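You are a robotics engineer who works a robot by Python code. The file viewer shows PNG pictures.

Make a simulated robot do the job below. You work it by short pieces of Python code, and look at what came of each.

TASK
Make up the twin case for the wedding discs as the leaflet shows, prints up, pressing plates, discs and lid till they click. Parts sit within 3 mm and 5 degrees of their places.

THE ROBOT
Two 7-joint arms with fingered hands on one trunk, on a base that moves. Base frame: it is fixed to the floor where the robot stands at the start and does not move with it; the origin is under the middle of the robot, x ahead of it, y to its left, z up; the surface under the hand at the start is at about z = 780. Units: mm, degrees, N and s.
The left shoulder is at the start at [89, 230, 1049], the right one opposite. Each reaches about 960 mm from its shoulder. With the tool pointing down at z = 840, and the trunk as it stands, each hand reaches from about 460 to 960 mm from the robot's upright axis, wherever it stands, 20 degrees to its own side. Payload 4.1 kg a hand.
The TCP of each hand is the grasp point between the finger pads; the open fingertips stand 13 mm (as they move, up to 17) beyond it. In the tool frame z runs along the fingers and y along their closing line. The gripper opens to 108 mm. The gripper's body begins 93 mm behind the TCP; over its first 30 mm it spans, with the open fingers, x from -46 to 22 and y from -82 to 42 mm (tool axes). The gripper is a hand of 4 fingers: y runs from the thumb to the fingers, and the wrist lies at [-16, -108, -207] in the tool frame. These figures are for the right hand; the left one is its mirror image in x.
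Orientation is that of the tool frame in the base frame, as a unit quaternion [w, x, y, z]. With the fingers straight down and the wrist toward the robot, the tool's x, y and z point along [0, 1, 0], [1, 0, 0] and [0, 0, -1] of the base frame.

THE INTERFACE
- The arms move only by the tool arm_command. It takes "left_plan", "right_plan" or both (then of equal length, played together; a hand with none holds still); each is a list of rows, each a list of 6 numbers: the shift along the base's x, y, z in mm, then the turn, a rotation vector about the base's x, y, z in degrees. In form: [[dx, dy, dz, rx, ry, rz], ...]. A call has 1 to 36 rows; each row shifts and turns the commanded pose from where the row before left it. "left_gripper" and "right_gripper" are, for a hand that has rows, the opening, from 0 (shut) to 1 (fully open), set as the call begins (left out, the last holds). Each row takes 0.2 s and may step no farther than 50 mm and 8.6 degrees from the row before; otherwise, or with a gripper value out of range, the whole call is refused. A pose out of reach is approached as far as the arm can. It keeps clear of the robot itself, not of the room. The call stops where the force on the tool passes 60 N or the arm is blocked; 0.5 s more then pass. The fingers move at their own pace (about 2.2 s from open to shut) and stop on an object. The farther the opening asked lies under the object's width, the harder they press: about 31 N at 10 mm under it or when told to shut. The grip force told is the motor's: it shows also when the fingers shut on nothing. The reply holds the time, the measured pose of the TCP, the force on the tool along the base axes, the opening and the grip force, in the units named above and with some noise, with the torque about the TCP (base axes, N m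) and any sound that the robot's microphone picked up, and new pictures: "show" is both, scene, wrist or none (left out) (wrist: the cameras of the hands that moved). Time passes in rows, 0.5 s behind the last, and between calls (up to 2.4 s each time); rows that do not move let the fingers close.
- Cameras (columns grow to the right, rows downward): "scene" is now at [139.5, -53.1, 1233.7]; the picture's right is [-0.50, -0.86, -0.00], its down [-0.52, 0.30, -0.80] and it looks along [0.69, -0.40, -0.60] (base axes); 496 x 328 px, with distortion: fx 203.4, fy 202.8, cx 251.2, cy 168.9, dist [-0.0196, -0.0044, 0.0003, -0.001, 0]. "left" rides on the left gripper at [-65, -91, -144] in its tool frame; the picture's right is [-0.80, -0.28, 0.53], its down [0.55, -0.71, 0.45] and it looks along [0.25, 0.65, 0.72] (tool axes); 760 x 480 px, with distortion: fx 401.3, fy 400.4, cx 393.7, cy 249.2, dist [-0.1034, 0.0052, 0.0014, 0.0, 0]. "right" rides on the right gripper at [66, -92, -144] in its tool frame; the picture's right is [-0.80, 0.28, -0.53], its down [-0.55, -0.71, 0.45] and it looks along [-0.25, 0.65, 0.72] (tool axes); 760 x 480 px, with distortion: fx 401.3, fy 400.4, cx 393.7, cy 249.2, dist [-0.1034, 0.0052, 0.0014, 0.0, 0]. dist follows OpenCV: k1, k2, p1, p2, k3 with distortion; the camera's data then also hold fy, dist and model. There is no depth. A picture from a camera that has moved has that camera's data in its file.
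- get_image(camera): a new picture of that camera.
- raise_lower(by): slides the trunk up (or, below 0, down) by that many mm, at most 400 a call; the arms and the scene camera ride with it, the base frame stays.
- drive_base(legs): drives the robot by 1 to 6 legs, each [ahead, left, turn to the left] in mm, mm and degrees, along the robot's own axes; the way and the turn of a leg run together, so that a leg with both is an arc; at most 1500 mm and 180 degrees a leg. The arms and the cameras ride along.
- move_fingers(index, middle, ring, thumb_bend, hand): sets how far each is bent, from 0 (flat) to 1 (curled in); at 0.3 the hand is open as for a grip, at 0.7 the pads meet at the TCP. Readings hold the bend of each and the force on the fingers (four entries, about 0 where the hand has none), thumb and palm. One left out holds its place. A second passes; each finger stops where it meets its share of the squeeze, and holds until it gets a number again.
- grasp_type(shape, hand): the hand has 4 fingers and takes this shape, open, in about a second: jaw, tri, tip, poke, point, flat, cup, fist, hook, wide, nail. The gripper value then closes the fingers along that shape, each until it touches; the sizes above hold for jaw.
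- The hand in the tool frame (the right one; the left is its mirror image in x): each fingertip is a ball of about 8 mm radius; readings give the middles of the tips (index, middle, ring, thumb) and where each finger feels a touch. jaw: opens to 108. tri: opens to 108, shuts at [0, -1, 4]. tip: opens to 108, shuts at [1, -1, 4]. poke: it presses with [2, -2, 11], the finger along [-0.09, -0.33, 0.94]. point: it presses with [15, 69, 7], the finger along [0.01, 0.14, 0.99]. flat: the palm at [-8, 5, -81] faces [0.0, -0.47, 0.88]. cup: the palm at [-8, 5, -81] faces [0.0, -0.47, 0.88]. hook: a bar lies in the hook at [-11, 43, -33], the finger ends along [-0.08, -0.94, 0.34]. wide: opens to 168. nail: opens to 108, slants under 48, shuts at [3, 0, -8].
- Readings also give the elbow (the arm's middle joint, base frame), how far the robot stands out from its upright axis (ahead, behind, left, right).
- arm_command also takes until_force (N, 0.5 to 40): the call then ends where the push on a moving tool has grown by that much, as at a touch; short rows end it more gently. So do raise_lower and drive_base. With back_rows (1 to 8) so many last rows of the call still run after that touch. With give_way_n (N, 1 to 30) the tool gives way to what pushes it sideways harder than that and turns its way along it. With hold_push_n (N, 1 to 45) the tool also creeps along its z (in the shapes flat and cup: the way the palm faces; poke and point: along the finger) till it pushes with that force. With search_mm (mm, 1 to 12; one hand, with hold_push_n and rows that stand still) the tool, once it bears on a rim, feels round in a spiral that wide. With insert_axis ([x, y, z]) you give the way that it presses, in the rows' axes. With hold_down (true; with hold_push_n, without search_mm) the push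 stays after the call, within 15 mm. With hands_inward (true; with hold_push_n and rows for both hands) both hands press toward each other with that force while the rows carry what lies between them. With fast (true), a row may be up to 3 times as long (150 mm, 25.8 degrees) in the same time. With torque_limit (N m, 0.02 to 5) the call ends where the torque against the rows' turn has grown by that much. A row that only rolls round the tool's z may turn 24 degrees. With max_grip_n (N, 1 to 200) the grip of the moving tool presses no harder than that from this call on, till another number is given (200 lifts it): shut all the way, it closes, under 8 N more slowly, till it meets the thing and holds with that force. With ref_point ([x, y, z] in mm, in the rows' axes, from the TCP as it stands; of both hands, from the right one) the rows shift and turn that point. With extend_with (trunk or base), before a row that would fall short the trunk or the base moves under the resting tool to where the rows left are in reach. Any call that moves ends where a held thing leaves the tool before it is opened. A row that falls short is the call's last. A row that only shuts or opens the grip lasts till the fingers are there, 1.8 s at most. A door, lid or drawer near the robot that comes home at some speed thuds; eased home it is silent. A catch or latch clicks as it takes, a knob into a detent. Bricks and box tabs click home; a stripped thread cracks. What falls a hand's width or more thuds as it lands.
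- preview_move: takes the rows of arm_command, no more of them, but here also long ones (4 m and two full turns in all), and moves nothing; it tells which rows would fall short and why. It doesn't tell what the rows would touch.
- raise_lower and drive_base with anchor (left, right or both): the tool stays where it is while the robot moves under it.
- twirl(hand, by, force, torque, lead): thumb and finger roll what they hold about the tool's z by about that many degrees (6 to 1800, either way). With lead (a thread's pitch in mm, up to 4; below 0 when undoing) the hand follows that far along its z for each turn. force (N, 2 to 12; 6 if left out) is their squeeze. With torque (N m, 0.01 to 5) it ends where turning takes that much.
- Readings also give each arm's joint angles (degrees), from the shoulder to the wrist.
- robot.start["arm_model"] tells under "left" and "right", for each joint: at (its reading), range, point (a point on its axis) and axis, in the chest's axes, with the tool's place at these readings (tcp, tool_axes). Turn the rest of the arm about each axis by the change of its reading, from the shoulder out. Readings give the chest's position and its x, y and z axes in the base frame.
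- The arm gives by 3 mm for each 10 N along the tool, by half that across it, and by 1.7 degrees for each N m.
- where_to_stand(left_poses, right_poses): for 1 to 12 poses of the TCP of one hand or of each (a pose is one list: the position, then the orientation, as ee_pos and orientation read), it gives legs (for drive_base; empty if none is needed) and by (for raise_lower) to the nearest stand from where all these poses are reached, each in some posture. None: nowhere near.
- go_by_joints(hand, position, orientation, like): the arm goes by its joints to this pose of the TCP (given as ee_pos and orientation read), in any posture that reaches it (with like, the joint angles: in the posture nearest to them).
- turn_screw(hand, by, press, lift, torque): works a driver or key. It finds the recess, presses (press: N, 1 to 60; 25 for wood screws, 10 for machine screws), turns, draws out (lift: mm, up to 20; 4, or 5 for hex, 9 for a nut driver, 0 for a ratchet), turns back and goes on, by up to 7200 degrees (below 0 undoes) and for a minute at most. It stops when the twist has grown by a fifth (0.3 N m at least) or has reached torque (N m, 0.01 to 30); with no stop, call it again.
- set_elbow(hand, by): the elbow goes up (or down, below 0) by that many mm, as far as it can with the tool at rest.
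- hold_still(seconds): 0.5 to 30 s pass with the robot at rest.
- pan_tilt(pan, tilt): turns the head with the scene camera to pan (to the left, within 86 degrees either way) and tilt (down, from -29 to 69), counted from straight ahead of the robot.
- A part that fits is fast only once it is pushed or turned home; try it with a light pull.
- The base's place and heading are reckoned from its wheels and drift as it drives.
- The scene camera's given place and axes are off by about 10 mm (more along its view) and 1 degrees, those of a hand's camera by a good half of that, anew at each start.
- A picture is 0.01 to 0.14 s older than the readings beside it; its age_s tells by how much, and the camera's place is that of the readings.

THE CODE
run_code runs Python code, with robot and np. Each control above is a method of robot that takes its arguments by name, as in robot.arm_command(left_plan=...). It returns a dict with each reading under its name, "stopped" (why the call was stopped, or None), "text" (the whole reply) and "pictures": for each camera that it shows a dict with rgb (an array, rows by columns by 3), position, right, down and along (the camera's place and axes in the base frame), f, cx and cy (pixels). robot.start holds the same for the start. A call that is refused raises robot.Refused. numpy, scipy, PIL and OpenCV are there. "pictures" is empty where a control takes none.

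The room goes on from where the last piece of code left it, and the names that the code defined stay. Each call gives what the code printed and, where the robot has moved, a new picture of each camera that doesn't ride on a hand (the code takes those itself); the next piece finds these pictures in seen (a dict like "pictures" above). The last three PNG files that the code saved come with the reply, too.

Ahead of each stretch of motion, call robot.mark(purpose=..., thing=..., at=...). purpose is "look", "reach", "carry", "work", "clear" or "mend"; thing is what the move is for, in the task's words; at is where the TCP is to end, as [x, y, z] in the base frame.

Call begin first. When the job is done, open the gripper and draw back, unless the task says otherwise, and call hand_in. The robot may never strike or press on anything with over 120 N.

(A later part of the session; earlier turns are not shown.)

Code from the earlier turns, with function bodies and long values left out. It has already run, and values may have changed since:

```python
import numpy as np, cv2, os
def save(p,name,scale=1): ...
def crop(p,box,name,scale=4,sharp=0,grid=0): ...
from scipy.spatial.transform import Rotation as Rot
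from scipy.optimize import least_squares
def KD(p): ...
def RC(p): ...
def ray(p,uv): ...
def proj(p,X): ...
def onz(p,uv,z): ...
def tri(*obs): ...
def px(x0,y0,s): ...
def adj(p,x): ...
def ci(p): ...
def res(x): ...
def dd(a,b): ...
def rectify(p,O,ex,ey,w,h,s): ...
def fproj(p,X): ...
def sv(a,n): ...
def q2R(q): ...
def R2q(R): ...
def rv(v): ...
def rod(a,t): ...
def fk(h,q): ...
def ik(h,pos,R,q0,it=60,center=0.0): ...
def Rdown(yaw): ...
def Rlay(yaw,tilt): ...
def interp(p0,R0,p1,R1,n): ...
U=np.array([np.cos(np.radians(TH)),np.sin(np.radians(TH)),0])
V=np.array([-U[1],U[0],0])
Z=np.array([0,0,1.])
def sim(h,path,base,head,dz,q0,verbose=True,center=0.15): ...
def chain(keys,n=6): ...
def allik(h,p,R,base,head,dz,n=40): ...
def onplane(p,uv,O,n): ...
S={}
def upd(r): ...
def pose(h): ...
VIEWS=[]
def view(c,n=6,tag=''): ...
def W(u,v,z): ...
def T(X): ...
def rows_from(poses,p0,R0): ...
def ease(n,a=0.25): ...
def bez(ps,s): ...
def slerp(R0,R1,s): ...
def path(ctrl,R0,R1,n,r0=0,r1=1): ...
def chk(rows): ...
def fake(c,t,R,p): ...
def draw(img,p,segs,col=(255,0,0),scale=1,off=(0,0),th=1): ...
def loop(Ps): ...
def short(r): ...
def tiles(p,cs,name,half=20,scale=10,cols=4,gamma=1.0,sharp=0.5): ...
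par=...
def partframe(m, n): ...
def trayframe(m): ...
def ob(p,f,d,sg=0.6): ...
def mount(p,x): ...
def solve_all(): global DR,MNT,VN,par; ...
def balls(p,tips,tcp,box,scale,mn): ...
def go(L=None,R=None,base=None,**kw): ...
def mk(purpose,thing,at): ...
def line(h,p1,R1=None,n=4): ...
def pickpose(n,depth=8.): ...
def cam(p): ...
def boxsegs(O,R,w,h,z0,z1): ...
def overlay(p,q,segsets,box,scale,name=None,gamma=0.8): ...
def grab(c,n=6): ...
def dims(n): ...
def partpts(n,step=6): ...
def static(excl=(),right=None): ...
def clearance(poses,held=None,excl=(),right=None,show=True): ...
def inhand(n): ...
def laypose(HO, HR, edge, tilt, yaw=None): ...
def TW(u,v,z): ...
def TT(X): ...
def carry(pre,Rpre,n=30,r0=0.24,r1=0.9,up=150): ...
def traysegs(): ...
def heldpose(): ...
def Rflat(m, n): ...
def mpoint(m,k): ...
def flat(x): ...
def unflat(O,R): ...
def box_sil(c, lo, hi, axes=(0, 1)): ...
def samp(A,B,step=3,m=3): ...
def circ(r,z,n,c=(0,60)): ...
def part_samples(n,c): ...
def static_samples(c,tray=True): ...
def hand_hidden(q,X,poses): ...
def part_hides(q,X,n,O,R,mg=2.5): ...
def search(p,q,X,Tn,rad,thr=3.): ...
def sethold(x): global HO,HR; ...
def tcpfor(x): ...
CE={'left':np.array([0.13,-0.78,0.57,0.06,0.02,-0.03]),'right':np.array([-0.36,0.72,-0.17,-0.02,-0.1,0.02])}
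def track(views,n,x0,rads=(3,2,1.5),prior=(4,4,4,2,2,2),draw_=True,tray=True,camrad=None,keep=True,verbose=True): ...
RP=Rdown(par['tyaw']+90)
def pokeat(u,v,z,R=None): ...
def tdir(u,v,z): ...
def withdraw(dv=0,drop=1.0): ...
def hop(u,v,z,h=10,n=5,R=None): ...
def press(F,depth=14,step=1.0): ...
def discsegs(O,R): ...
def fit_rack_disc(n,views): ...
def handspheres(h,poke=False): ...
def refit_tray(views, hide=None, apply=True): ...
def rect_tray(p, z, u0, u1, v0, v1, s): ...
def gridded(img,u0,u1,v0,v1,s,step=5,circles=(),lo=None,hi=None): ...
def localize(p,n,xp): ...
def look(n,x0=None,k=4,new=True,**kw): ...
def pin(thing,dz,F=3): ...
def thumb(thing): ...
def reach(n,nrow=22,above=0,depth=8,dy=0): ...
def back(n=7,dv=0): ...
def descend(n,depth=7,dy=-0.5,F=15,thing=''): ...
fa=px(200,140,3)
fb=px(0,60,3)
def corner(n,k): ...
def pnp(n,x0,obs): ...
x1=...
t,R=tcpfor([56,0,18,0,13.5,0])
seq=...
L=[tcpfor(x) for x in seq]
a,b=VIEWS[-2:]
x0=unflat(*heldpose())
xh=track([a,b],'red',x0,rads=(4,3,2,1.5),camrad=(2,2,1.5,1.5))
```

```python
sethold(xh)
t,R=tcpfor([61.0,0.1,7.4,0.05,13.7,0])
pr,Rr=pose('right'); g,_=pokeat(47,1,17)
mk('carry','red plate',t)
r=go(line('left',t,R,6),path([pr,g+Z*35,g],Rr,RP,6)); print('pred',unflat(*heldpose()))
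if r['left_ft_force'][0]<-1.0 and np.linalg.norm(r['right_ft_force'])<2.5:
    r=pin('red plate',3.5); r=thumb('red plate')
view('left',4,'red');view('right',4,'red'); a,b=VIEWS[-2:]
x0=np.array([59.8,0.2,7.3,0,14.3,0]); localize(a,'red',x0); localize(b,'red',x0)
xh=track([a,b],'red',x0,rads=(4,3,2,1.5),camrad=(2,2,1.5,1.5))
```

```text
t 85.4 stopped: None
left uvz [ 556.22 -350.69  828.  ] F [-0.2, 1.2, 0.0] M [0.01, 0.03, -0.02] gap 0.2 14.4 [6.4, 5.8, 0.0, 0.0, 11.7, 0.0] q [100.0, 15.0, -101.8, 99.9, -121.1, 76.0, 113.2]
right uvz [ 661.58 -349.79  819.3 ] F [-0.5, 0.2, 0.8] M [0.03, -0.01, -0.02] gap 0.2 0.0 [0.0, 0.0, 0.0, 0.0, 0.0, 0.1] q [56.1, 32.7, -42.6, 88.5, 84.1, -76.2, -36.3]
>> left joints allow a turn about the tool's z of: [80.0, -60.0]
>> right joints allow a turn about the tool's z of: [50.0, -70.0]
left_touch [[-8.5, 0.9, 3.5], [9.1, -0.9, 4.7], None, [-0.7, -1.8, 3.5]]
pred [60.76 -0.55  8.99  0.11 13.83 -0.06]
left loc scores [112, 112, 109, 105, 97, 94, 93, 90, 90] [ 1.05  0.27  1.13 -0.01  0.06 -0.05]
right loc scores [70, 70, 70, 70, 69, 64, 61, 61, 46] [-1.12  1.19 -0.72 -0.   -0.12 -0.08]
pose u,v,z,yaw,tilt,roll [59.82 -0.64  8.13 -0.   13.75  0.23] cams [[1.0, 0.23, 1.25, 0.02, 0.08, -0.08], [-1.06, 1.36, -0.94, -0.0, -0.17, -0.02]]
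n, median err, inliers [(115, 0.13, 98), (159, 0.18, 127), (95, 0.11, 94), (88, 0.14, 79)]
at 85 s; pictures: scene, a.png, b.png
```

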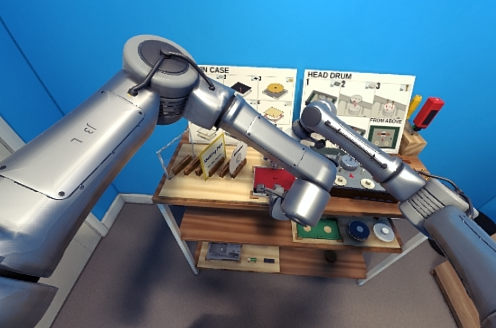

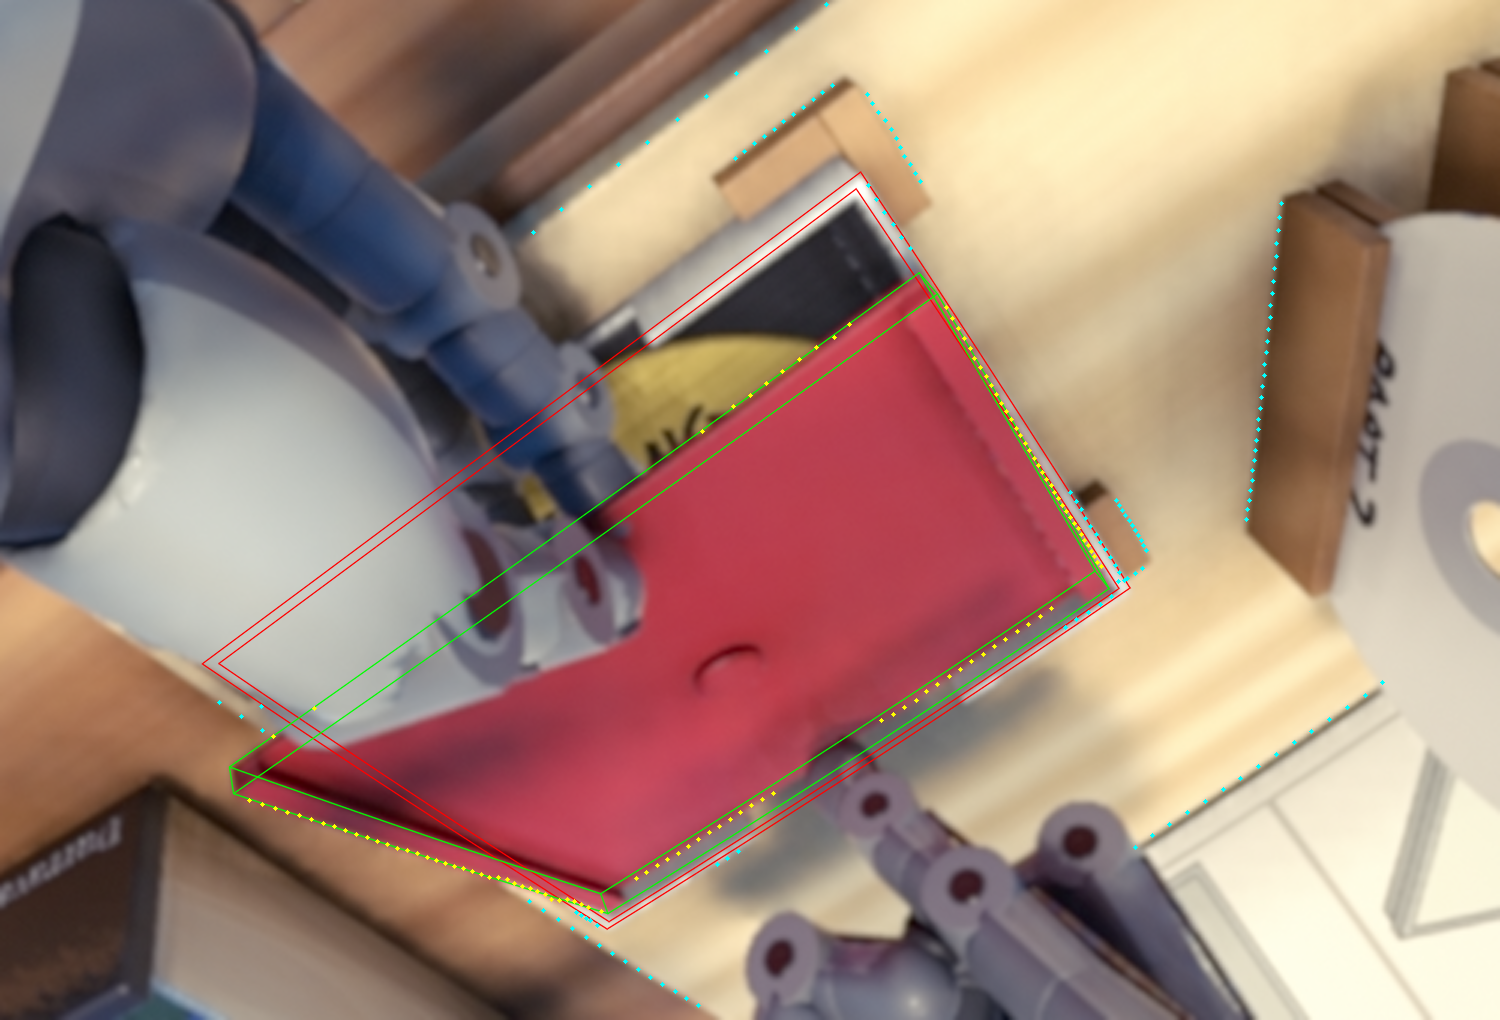

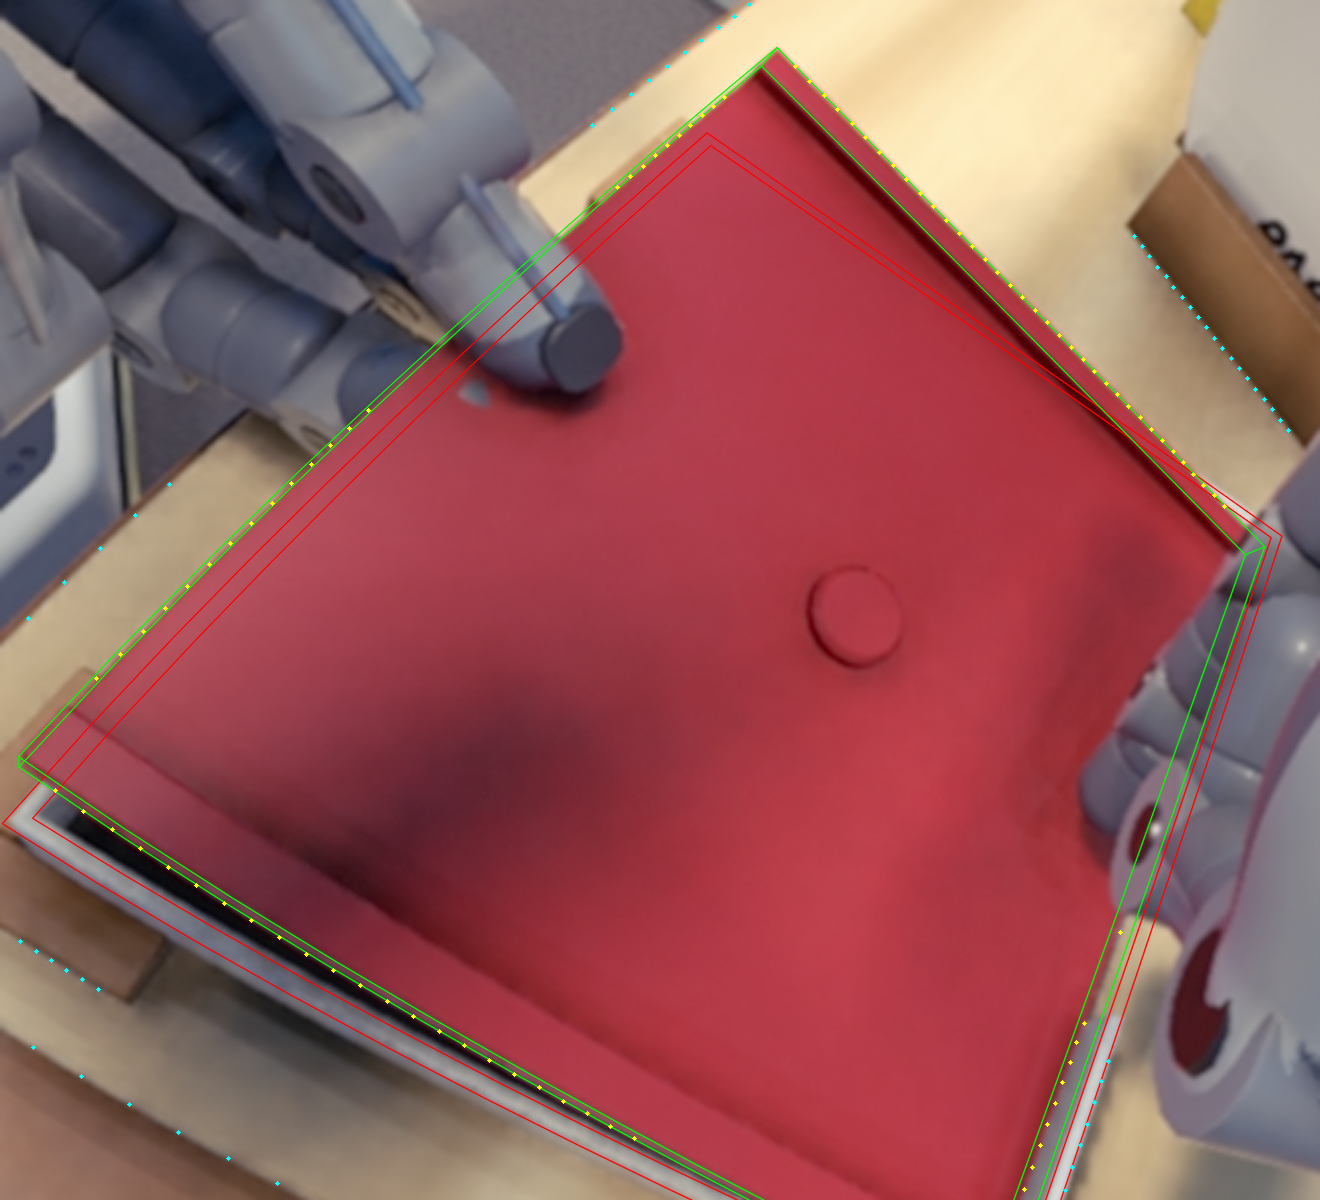

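```python
d=tdir(1.6,0.2,-0.3); mk('carry','red plate',pose('left')[0]+d)
r=upd(robot.arm_command(left_plan=[[float(x) for x in d]+[0,0,0],[0]*6,[0]*6])); short(r)
if r['left_ft_force'][0]<-1.0:
    r=pin('red plate',2.5); r=thumb('red plate')
view('left',4,'red');view('right',4,'red'); a,b=VIEWS[-2:]
x0=np.array([60.3,-0.3,7.3,0,14.5,0]); localize(a,'red',x0); localize(b,'red',x0)
xh=track([a,b],'red',x0,rads=(4,3,2,1.5),camrad=(2,2,1.5,1.5),draw_=False)
```

```text
t 86.5 stopped: None
left uvz [ 556.49 -349.79  827.2 ] F [-4.0, 1.4, 0.5] M [0.0, 0.01, 0.03] gap 0.2 14.6 [6.5, 6.1, 0.0, 0.1, 12.1, 0.1] q [99.9, 15.1, -101.9, 99.8, -121.1, 75.9, 113.1]
right uvz [ 661.5  -349.91  819.6 ] F [0.0, -0.5, 0.5] M [-0.02, 0.01, -0.01] gap 0.2 0.1 [0.0, 0.0, 0.0, 0.0, 0.1, 0.0] q [56.1, 32.7, -42.6, 88.5, 84.1, -76.2, -36.3]
>> left joints allow a turn about the tool's z of: [80.0, -60.0]
left_touch [[-9.2, 0.3, 3.9], [9.8, -1.9, 4.0], None, [-0.6, -1.6, 2.8]]
t 88.0 stopped: None
left uvz [ 556.62 -349.86  827.3 ] F [-4.5, 1.5, 0.3] M [0.01, -0.02, 0.01] gap 0.2 15.6 [6.7, 6.3, 0.0, 0.0, 12.0, 0.0] q [99.9, 15.1, -101.9, 99.7, -121.1, 75.9, 113.0]
right uvz [ 661.35 -350.89  816.4 ] F [1.1, 0.1, 4.5] M [0.02, 0.02, -0.01] gap 0.2 0.0 [4.4, 0.1, 0.0, 0.1, 0.0, 0.0] q [55.8, 32.6, -42.6, 88.2, 84.0, -75.9, -36.8]
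>> right joints allow a turn about the tool's z of: [50.0, -70.0]
left_touch [[-8.7, 0.8, 4.6], [9.0, -1.0, 4.4], None, [-1.2, -1.7, 2.7]]
right_touch [[5.3, 3.0, 11.8], None, None, None]
tip [47.77 -0.58 12.33]
t 89.3 stopped: None
left uvz [ 559.43 -349.93  828.5 ] F [-0.1, -0.3, -1.2] M [-0.01, 0.02, 0.0] gap 9.0 0.6 [0.2, 0.1, 0.0, 0.0, 0.1, 0.0] q [99.9, 15.1, -101.9, 99.6, -121.1, 75.8, 112.9]
right uvz [ 662.18 -349.73  816.6 ] F [0.0, -0.6, 2.4] M [0.02, 0.03, -0.02] gap 0.2 0.2 [2.4, 0.0, 0.1, 0.0, 0.0, 0.0] q [55.9, 32.6, -42.6, 88.3, 84.0, -76.0, -36.7]
right_touch [[4.9, 2.5, 12.4], None, None, None]
left loc scores [104, 103, 98, 98, 97, 97, 97, 75, 66] [-0.09  1.21  1.26  0.01  0.01 -0.05]
right loc scores [76, 76, 76, 70, 59, 51, 43, 21, 8] [-1.85  1.43 -0.6   0.02 -0.08 -0.13]
pose u,v,z,yaw,tilt,roll [59.7  -0.62  8.04 -0.02 14.8   0.24] cams [[-0.19, 1.12, 1.4, 0.04, 0.02, -0.07], [-1.86, 1.61, -0.64, 0.01, -0.1, -0.11]]
n, median err, inliers [(116, 0.14, 93), (152, 0.22, 121), (98, 0.11, 94), (89, 0.11, 77)]
at 89 s; pictures: scene
```

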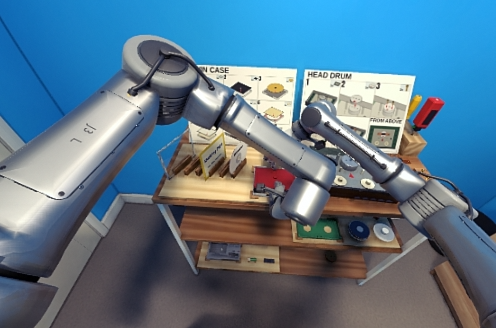

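```python
L=withdraw(0.4,0.85); mk('clear','red plate',L[-1][0])
r=go(L)
view('left',4,'red');view('right',4,'red'); a,b=VIEWS[-2:]
x0=np.array([60.4,0,7.8,0,0,0]); localize(a,'red',x0); localize(b,'red',x0)
xh=track([a,b],'red',x0,rads=(3,2,1.5),camrad=(2,1.5,1.5))
```

```text
t 92.0 stopped: None
left uvz [ 511.53 -348.89  825.4 ] F [-0.5, -0.6, 0.4] M [-0.02, 0.0, 0.01] gap 10.6 0.1 [0.1, 0.0, 0.1, 0.1, 0.0, 0.0] q [100.8, 12.9, -101.7, 105.9, -121.3, 80.0, 120.3]
right uvz [ 661.86 -352.41  812.4 ] F [-0.4, 0.8, 1.5] M [0.02, 0.0, -0.02] gap 0.2 0.0 [1.8, 0.0, 0.1, 0.0, 0.0, 0.0] q [55.7, 32.7, -42.6, 88.2, 84.0, -75.9, -36.9]
>> left joints allow a turn about the tool's z of: [70.0, -60.0]
right_touch [[5.2, 4.5, 11.8], None, None, None]
left loc scores [183, 183, 165, 159, 158, 154, 110, 109, 91] [ 1.2   2.37  1.59 -0.09  0.02 -0.04]
right loc scores [169, 167, 165, 139, 115, 113, 88, 79, 48] [-1.82  2.02 -0.74 -0.04 -0.2   0.01]
pose u,v,z,yaw,tilt,roll [60.06  0.13  8.05 -0.14  0.94 -0.46] cams [[1.27, 2.41, 1.43, -0.08, 0.01, -0.06], [-1.86, 2.06, -0.71, -0.05, -0.22, 0.0]]
n, median err, inliers [(102, 0.2, 80), (236, 0.16, 199), (88, 0.16, 78), (173, 0.16, 169)]
at 92 s; pictures: scene, a.png, b.png
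```

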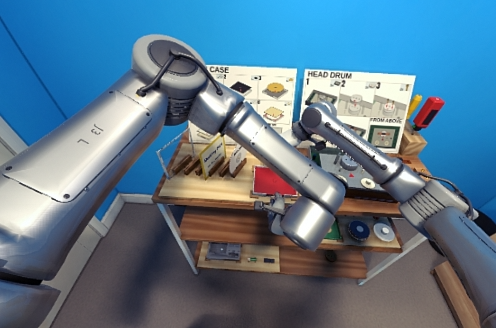

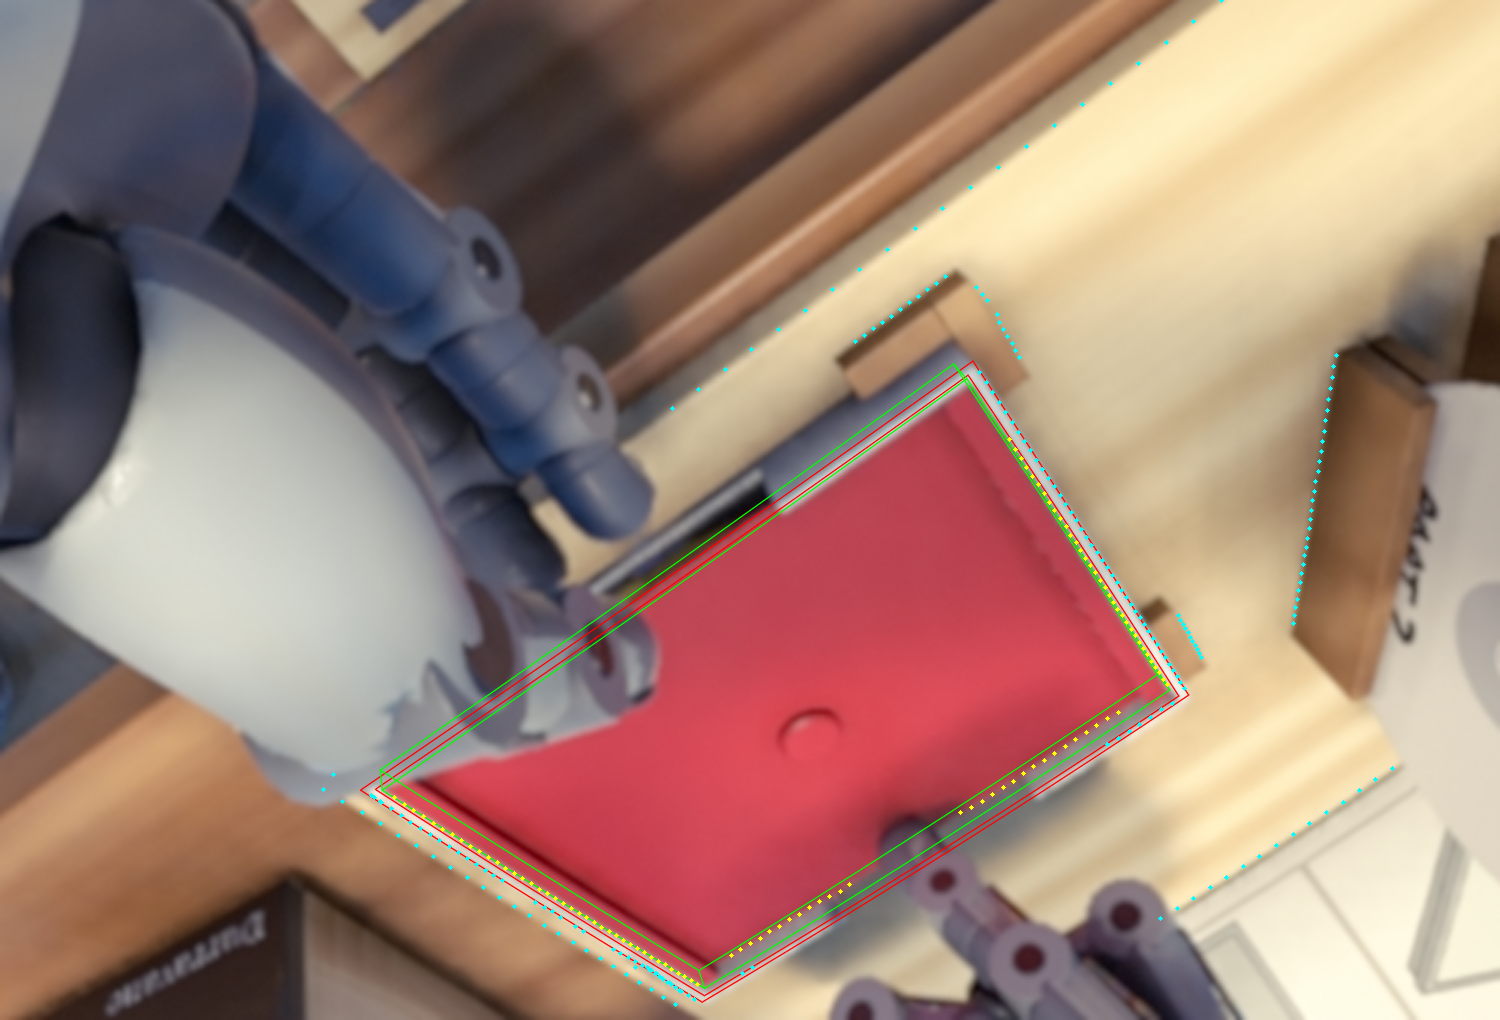

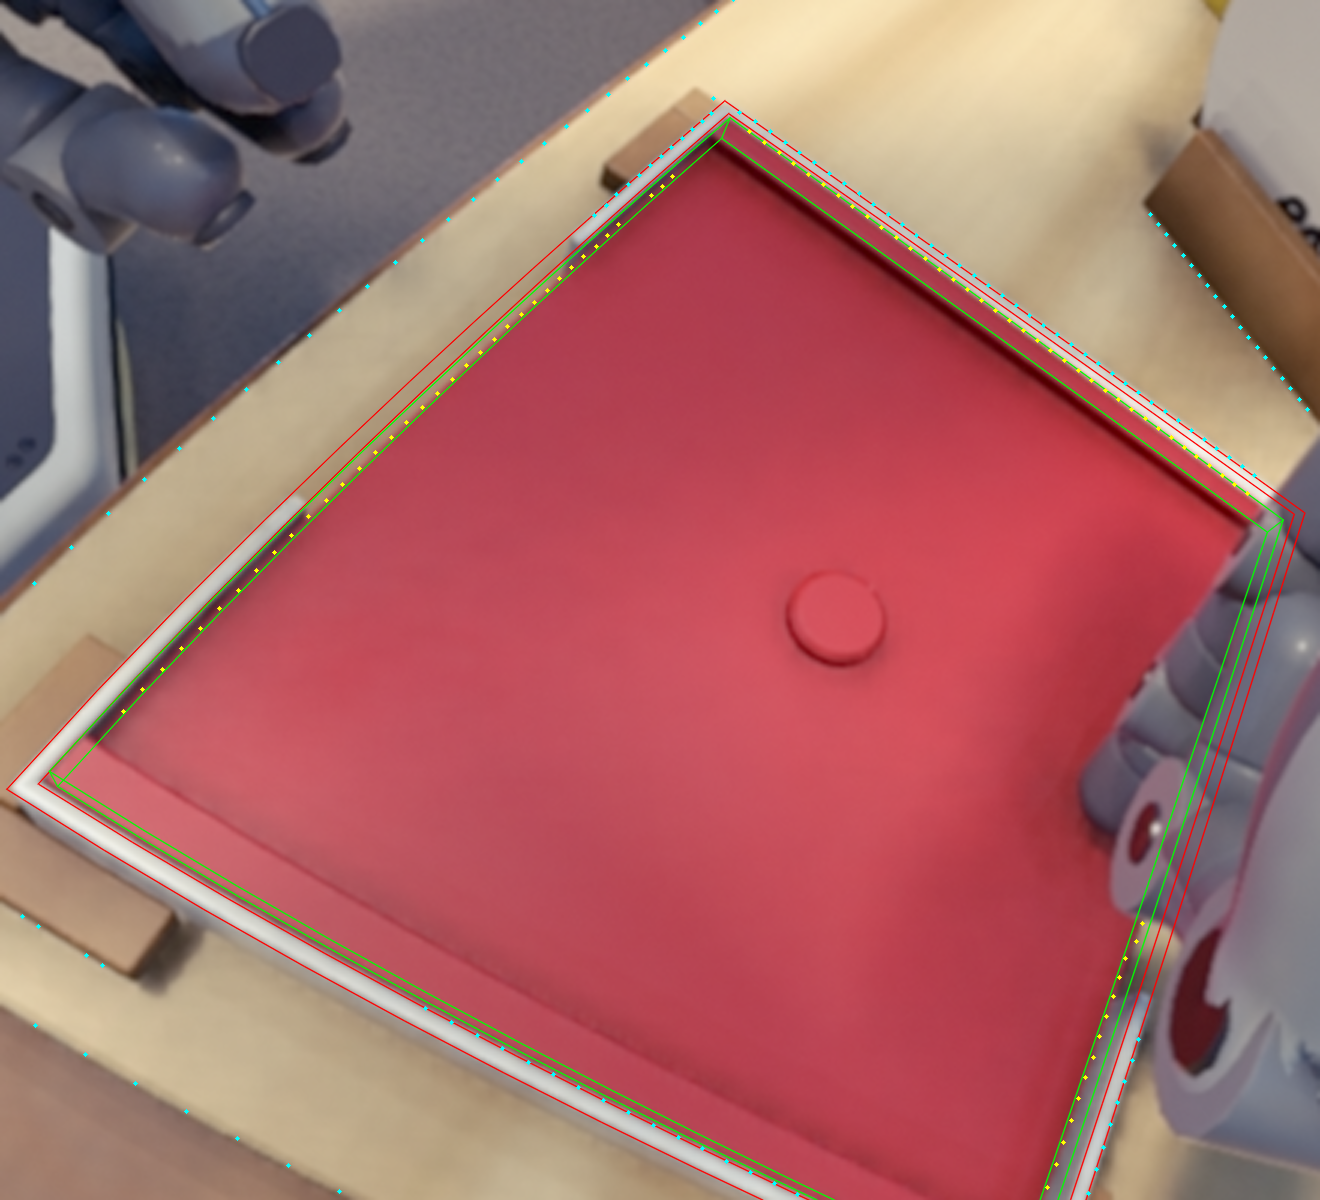

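```python
mk('work','red plate',pokeat(0,0,11.5)[0])
r=go(R=hop(0,0,17,h=9,n=5))
r=press(18,17)
view('left',4,'red');view('right',4,'red'); a,b=VIEWS[-2:]
x0=np.array([60.4,0,7.3,0,0,0]); localize(a,'red',x0); localize(b,'red',x0)
xh=track([a,b],'red',x0,rads=(3,2,1.5),camrad=(2,1.5,1.5),draw_=False)
```

```text
t 93.5 stopped: None
left uvz [ 511.83 -349.23  825.3 ] F [-0.3, 0.0, 0.7] M [0.0, 0.01, -0.02] gap 10.6 0.1 [0.0, 0.0, 0.0, 0.1, 0.0, 0.1] q [100.8, 12.9, -101.7, 105.9, -121.3, 79.9, 120.3]
right uvz [ 613.44 -349.44  819.6 ] F [0.1, -0.1, -0.3] M [0.0, -0.03, 0.01] gap 0.2 0.0 [0.0, 0.0, 0.0, 0.0, 0.1, 0.1] q [51.8, 35.8, -42.5, 100.5, 82.1, -76.0, -29.6]
>> right joints allow a turn about the tool's z of: [50.0, -160.0]
t 97.2 stopped: stopped in row 16 (right hand): the force on the tool changed by as much as was asked; the commanded pose now lies on the row's line, as far along as the tool got
left uvz [ 511.63 -349.28  825.7 ] F [-0.2, -0.1, -0.3] M [-0.02, 0.0, 0.0] gap 10.6 0.1 [0.1, 0.0, 0.1, 0.1, 0.0, 0.0] q [100.8, 12.9, -101.7, 105.9, -121.3, 79.9, 120.2]
right uvz [ 614.  -349.6  815.3] F [0.8, -1.3, 4.4] M [0.03, -0.01, 0.03] gap 0.2 0.0 [3.9, 0.0, 0.1, 0.1, 0.1, 0.0] q [51.6, 35.6, -42.6, 99.8, 82.2, -75.8, -30.1]
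>> right joints allow a turn about the tool's z of: [60.0, -150.0]
>> heard: snap
>> stopped in row 16 (right hand): the force on the tool changed by as much as was asked; the commanded pose now lies on the row's line, as far along as the tool got
right_touch [[4.8, 5.9, 11.3], None, None, None]
tip [ 0.34  0.9  11.25] [1.5, 1.7, 4.0]
left loc scores [185, 184, 173, 172, 154, 153, 109, 100, 99] [ 1.38  2.37  1.38 -0.13  0.03 -0.05]
right loc scores [109, 99, 98, 96, 95, 81, 81, 57, 27] [ 0.03  1.17  0.99  0.01  0.02 -0.08]
pose u,v,z,yaw,tilt,roll [60.43  0.31  8.6  -0.19 -0.43 -0.5 ] cams [[1.47, 2.58, 1.39, -0.16, 0.05, -0.08], [0.1, 1.15, 1.05, 0.02, 0.04, -0.08]]
n, median err, inliers [(85, 0.15, 69), (249, 0.17, 199), (53, 0.18, 47), (151, 0.19, 115)]
at 97 s; pictures: scene
```

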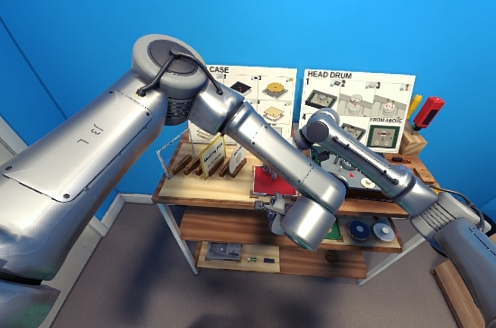

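```python
INRACK=['lid','card','wdisc']
L=reach('wdisc',22,above=0,depth=8); Rp=back(7,-25); print(chk(rows_from(L,*pose('left'))))
clearance(L[0::3],excl=('wdisc',),right=(Rp+[Rp[-1]]*20)[0::3])
print(robot.preview_move(left_plan=rows_from(L,*pose('left')),right_plan=rows_from(Rp+[Rp[-1]]*15,*pose('right')))['text'])
```

```text
(22, np.float64(25.1), np.float64(7.6))
0 [509.0, -349.0, 836.0] hand 26 board right 73
1 [507.0, -336.0, 899.0] hand 88 board right 101
2 [524.0, -313.0, 949.0] hand 135 board right 142
3 [552.0, -289.0, 978.0] hand 165 board right 127
4 [584.0, -267.0, 991.0] hand 138 card right 117
5 [618.0, -246.0, 988.0] hand 113 card right 113
6 [651.0, -227.0, 960.0] hand 76 card right 92
7 [662.0, -220.0, 908.0] hand 33 card right 51
every row is in reach
left fingertips at the last pose, as now bent (base frame): [[594.0, -386.0, 903.0], [578.0, -376.0, 903.0], [559.0, -371.0, 978.0], [571.0, -398.0, 904.0]]
right fingertips at the last pose, as now bent (base frame): [[565.0, -573.0, 875.0], [575.0, -582.0, 930.0], [591.0, -590.0, 938.0], [560.0, -577.0, 923.0]]
at 97 s; pictures: scene
```

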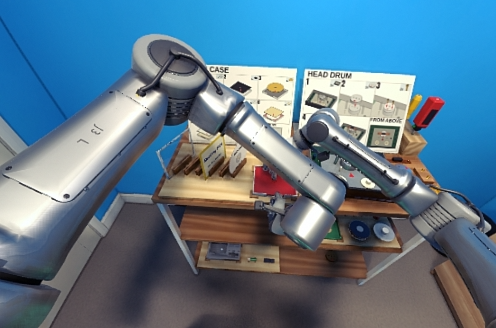

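```python
mk('reach','white disc',L[-1][0])
r=go(L+[L[-1]],Rp,left_gripper=0.17); print(S['left_fingertips'],T(L[-1][0]))
a=view('left',4,'atwdisc'); b=view('right',4,'hover red in'); HRD=b
overlay(a,cam(a),[(discsegs(*partframe(par,'wdisc')),(0,255,0))],(260,180,660,480),3,'a.png')
localize(b,None,np.array([60.4,0,7.3,0,0,0])); b['fit']=adj(cam(b),CE['right'])
refit_tray([(b,None,None,{h:pose(h) for h in('left','right')})],apply=False)
overlay(b,b['fit'],[(traysegs(),(255,0,0))],(0,40,440,440),3,'b.png',0.7)
sv(gridded(rect_tray(b,11.5,-14,14,-14,14,26),-14,14,-14,14,26,circles=[(0,0,7)]),'c.png')
```

```text
t 102.0 stopped: None
left uvz [ 662.96 -218.97  906.3 ] F [0.2, 0.3, 0.0] M [0.01, 0.02, 0.0] gap 18.4 0.1 [0.0, 0.0, 0.0, 0.0, 0.0, 0.1] q [106.6, 28.5, -106.8, 72.5, -92.1, 89.3, -52.9]
right uvz [ 695.88 -409.44  879.1 ] F [-0.1, -0.6, 0.8] M [0.01, 0.01, -0.01] gap 0.2 0.1 [0.0, 0.0, 0.1, 0.0, 0.0, 0.0] q [61.1, 36.9, -38.0, 82.4, 91.0, -83.0, -42.2]
>> left joints allow a turn about the tool's z of: [100.0, -260.0]
>> right joints allow a turn about the tool's z of: [100.0, -70.0]
[[-9.4, 17.3, 3.7], [8.8, 16.8, 3.5], [27.3, -8.7, -60.4], [-0.8, -17.9, 3.0]] [ 662.18 -220.12  907.53]
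right loc scores [222, 221, 213, 213, 193, 177, 177, 162, 157] [-0.72  2.33 -0.45 -0.07 -0.04 -0.09]
tray shift [0.21 0.74 0.01] [[ 0.13 -0.23  0.17  0.04 -0.01 -0.  ]]
at 102 s; pictures: scene, a.png, b.png, c.png
```

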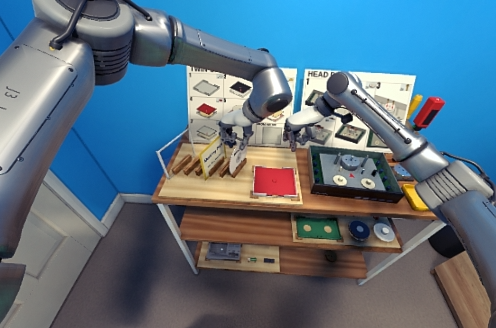

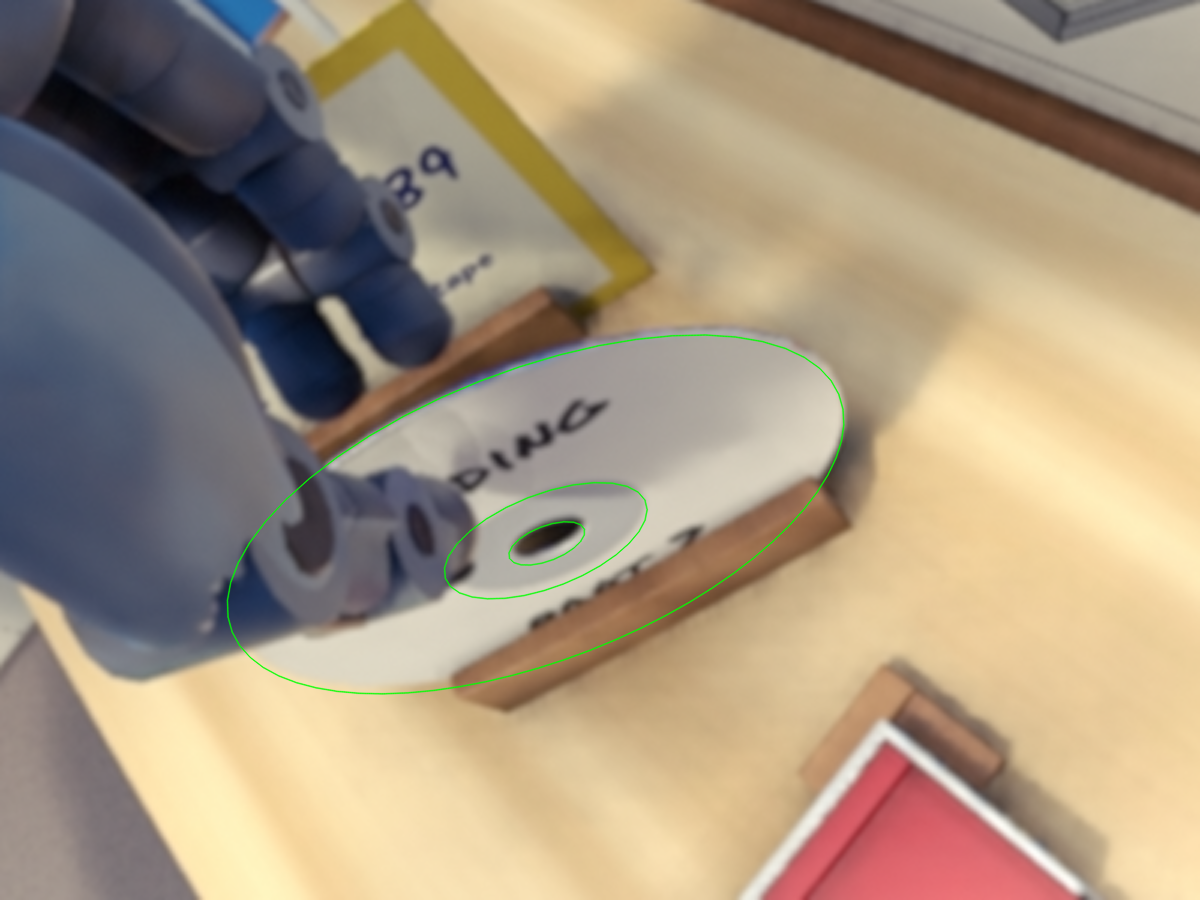

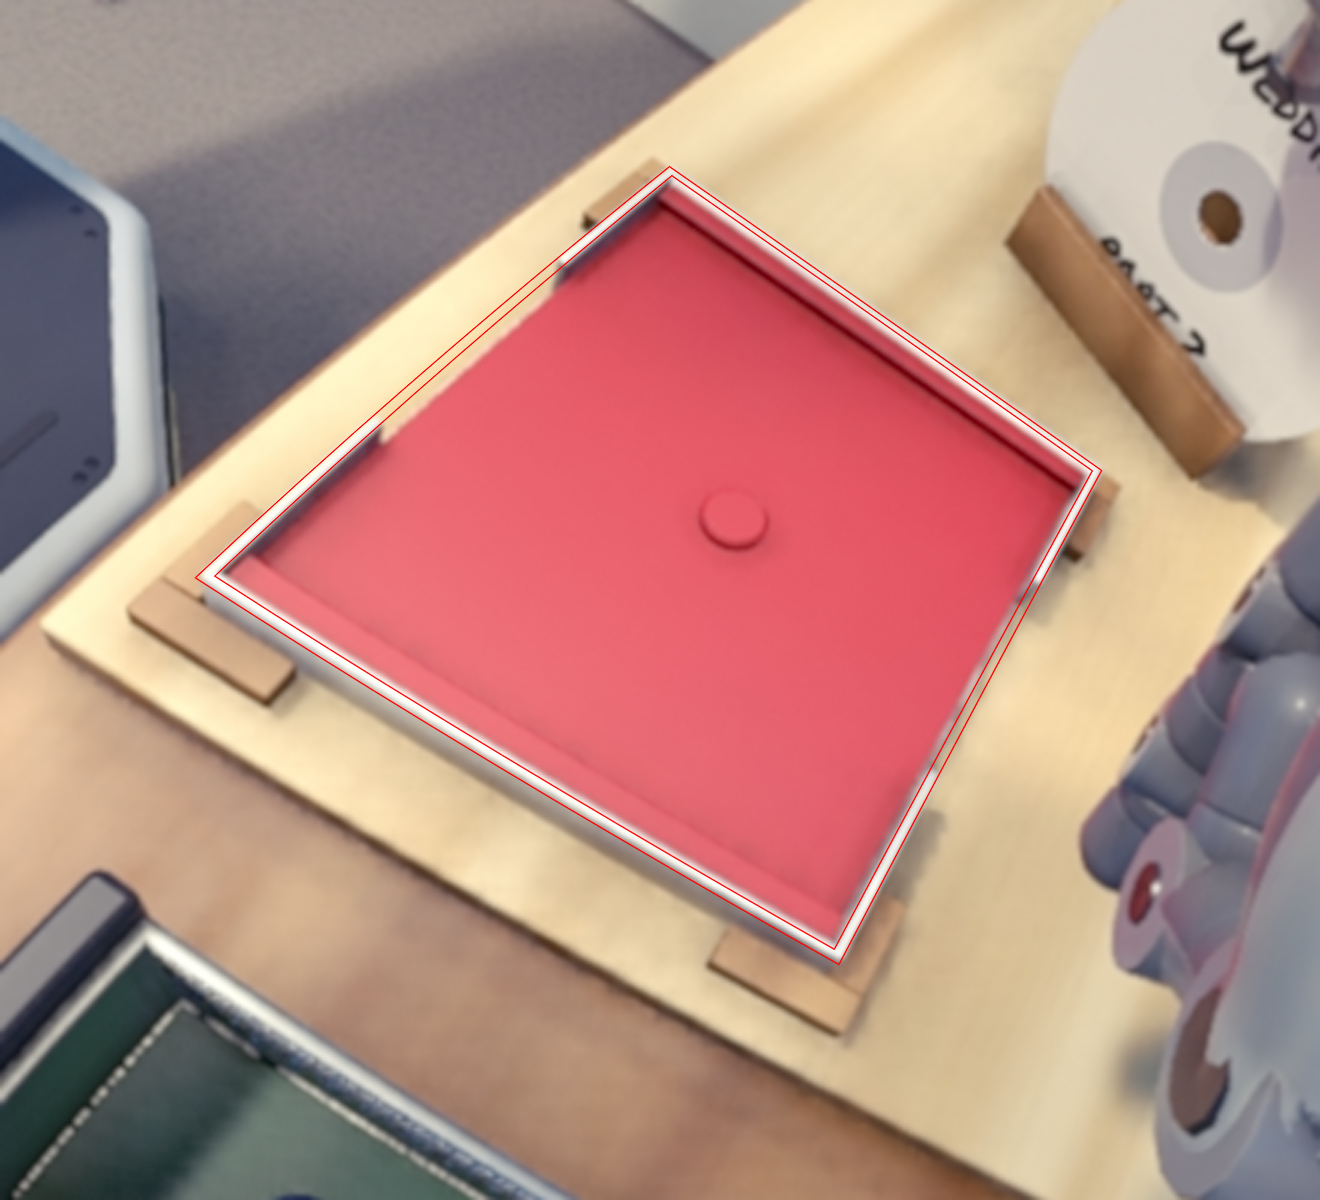

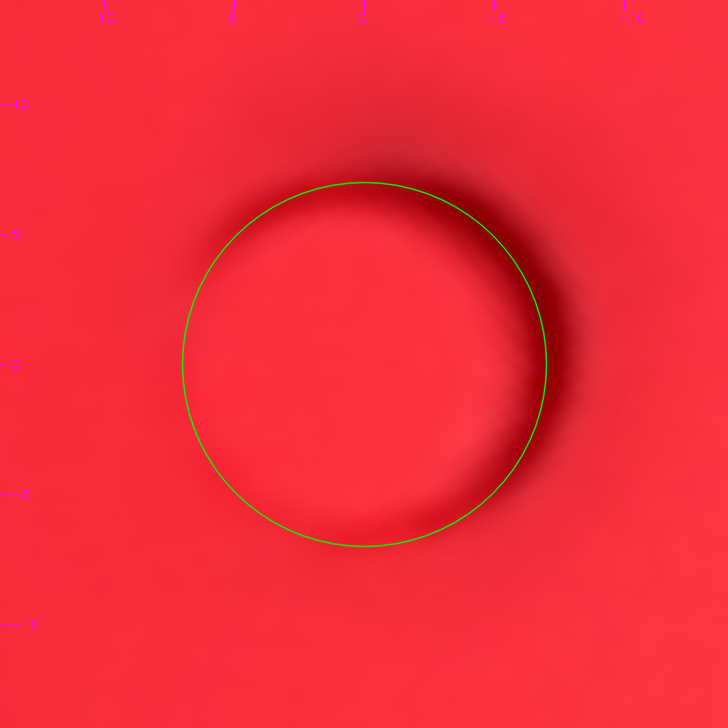

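```python
refit_tray([(b,None,None,{h:pose(h) for h in('left','right')})],apply=True)
mk('reach','white disc',pickpose('wdisc')[0])
r=upd(robot.arm_command(left_plan=[[0]*6]*6,left_gripper=0.0,max_grip_n=12)); short(r); print(S['left_fingertips'])
HO,HR=inhand('wdisc'); print(HO)
HO=np.array([HO[0]-0.5,-3.5,HO[2]]); HR=np.array([[-1,0,0],[0,0.03,-1],[0,-1,-0.03]]); u_,_,v_=np.linalg.svd(HR); HR=u_@v_
pre,Rpre=tcpfor([57,0,19,0,13.5,0])
def carry2(pre,Rpre,n=22,r0=0.2,r1=0.9,up=110,out=130):
    p0,R0=pose('left')
    ctrl=[p0,p0+Z*up*0.7,p0+Z*up*1.2,p0+Z*up*1.2-U*out-V*10,pre-U*110+Z*110+V*20,pre-U*40+Z*22,pre]
    s=np.linspace(0,1,400); Pp=np.array([bez(ctrl,x) for x in s]); f=np.clip((s-r0)/(r1-r0),0,1); f=f*f*(3-2*f)*0.6+0.4*f
    ang=np.degrees(np.linalg.norm(Rot.from_matrix(Rpre@R0.T).as_rotvec()))
    cost=np.r_[0,np.cumsum(np.hypot(np.linalg.norm(np.diff(Pp,axis=0),axis=1)/32,np.diff(f)*ang/8))]
    ss=np.interp(ease(n,0.15)*cost[-1],cost,s)
    return [(bez(ctrl,x),slerp(R0,Rpre,np.interp(x,s,f))) for x in ss]
C=carry2(pre,Rpre,n=24,up=90); print(chk(rows_from(C,*pose('left'))))
clearance(C[::2]+C[-1:],HO+partpts('wdisc')@HR.T,excl=('wdisc',),right=pose('right'))
print(robot.preview_move(left_plan=rows_from(C,*pose('left')))['text'])
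```

```text
tray shift [0.21 0.74 0.01] [[ 0.13 -0.23  0.17  0.04 -0.01 -0.  ]]
t 104.3 stopped: None
left uvz [ 662.89 -219.1   906.3 ] F [-0.2, 0.0, 0.5] M [-0.03, -0.03, 0.0] gap 0.4 11.6 [4.4, 4.3, 0.0, 0.1, 9.1, 0.0] q [106.6, 28.6, -106.8, 72.6, -92.1, 89.2, -52.9]
right uvz [ 695.86 -409.35  878.9 ] F [0.3, -0.4, 0.3] M [0.0, 0.01, -0.02] gap 0.2 0.1 [0.1, 0.0, 0.0, 0.0, 0.1, 0.1] q [61.1, 36.9, -38.0, 82.4, 91.0, -83.0, -42.2]
>> left joints allow a turn about the tool's z of: [100.0, -260.0]
left_touch [[-9.5, 0.2, 3.6], [9.4, -0.6, 3.3], None, [-1.1, -1.7, 2.7]]
[[-8.5, 4.9, 4.3], [10.7, 5.0, 2.5], [27.2, -5.2, -69.5], [-1.4, -6.3, 1.6]]
[  0.38  -4.06 114.03]
(24, np.float64(26.8), np.float64(7.3))
0 [663.0, -219.0, 916.0] hand 37 card part 7 board right 59
1 [654.0, -221.0, 959.0] hand 70 card part 46 slot right 92
2 [625.0, -229.0, 982.0] hand 98 card part 74 board right 109
3 [599.0, -239.0, 986.0] hand 112 card part 81 board right 105
4 [575.0, -251.0, 982.0] hand 124 card part 85 board right 102
5 [553.0, -264.0, 974.0] hand 141 card part 85 board right 101
6 [535.0, -279.0, 962.0] hand 149 board part 84 board right 100
7 [521.0, -294.0, 946.0] hand 133 board part 82 board right 97
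8 [512.0, -310.0, 926.0] hand 114 board part 76 board right 92
9 [511.0, -326.0, 901.0] hand 89 board part 67 board right 85
10 [523.0, -341.0, 871.0] hand 53 board part 49 board right 72
11 [549.0, -348.0, 843.0] hand 17 board part 23 board right 65
12 [556.0, -349.0, 838.0] hand 9 board part 19 board right 65
every row is in reach
left fingertips at the last pose, as now bent (base frame): [[451.0, -474.0, 833.0], [445.0, -493.0, 832.0], [376.0, -492.0, 862.0], [451.0, -483.0, 845.0]]
at 104 s; pictures: scene
```

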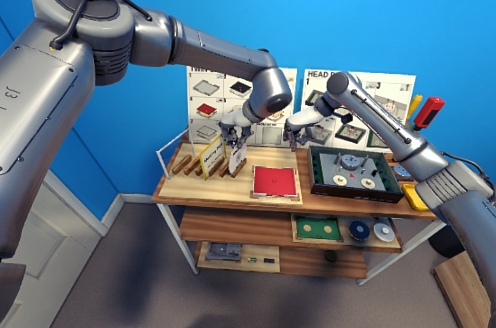

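```python
pr,Rr=pose('right'); Rp=[(pr,Rr)]*17+path([pr,W(694,-378,872)],Rr,RP,6)
mk('carry','white disc',pre)
r=go(C+[C[-1]],Rp); print('pred',unflat(*heldpose()))
xh=look('wdisc',rads=(12,8,5,3,2,1.5),camrad=(1.5,)*6,prior=(6,6,6,0.01,4,4))
```

```text
t 109.8 stopped: None
left uvz [ 555.67 -349.8   838.4 ] F [-0.1, -0.1, -1.2] M [0.02, 0.02, 0.01] gap 0.4 12.2 [4.9, 4.1, 0.1, 0.0, 8.9, 0.0] q [98.9, 18.1, -99.6, 104.3, -126.1, 75.6, 117.4]
right uvz [ 695.21 -377.95  870.9 ] F [1.0, -0.2, 0.3] M [0.0, 0.0, -0.02] gap 0.2 0.1 [0.0, 0.1, 0.0, 0.1, 0.0, 0.1] q [61.4, 34.1, -39.4, 82.2, 88.5, -80.9, -40.1]
>> left joints allow a turn about the tool's z of: [80.0, -50.0]
>> right joints allow a turn about the tool's z of: [200.0, -60.0]
left_touch [[-9.3, -0.1, 3.8], [8.9, -0.1, 3.4], None, [-1.2, -1.1, 3.4]]
pred [56.3  -1.17 19.65 -0.01 13.46  0.01]
left loc scores [165, 165, 152, 141, 125, 122, 112, 108, 84] [ 0.82  3.05  0.82 -0.04 -0.06 -0.18]
right loc scores [197, 197, 195, 194, 132, 125, 125, 123, 115] [-0.3   0.58  0.04 -0.12  0.02 -0.06]
pose u,v,z,yaw,tilt,roll [57.2  -1.34 21.98 -0.01 12.5  -2.42] cams [[0.88, 3.16, 0.7, -0.05, -0.07, -0.2], [-0.33, 0.65, 0.03, -0.14, 0.02, -0.07]]
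n, median err, inliers [(118, 0.18, 98), (213, 0.15, 168), (143, 0.21, 117), (251, 0.16, 222)]
at 110 s; pictures: scene, a.png, b.png
```

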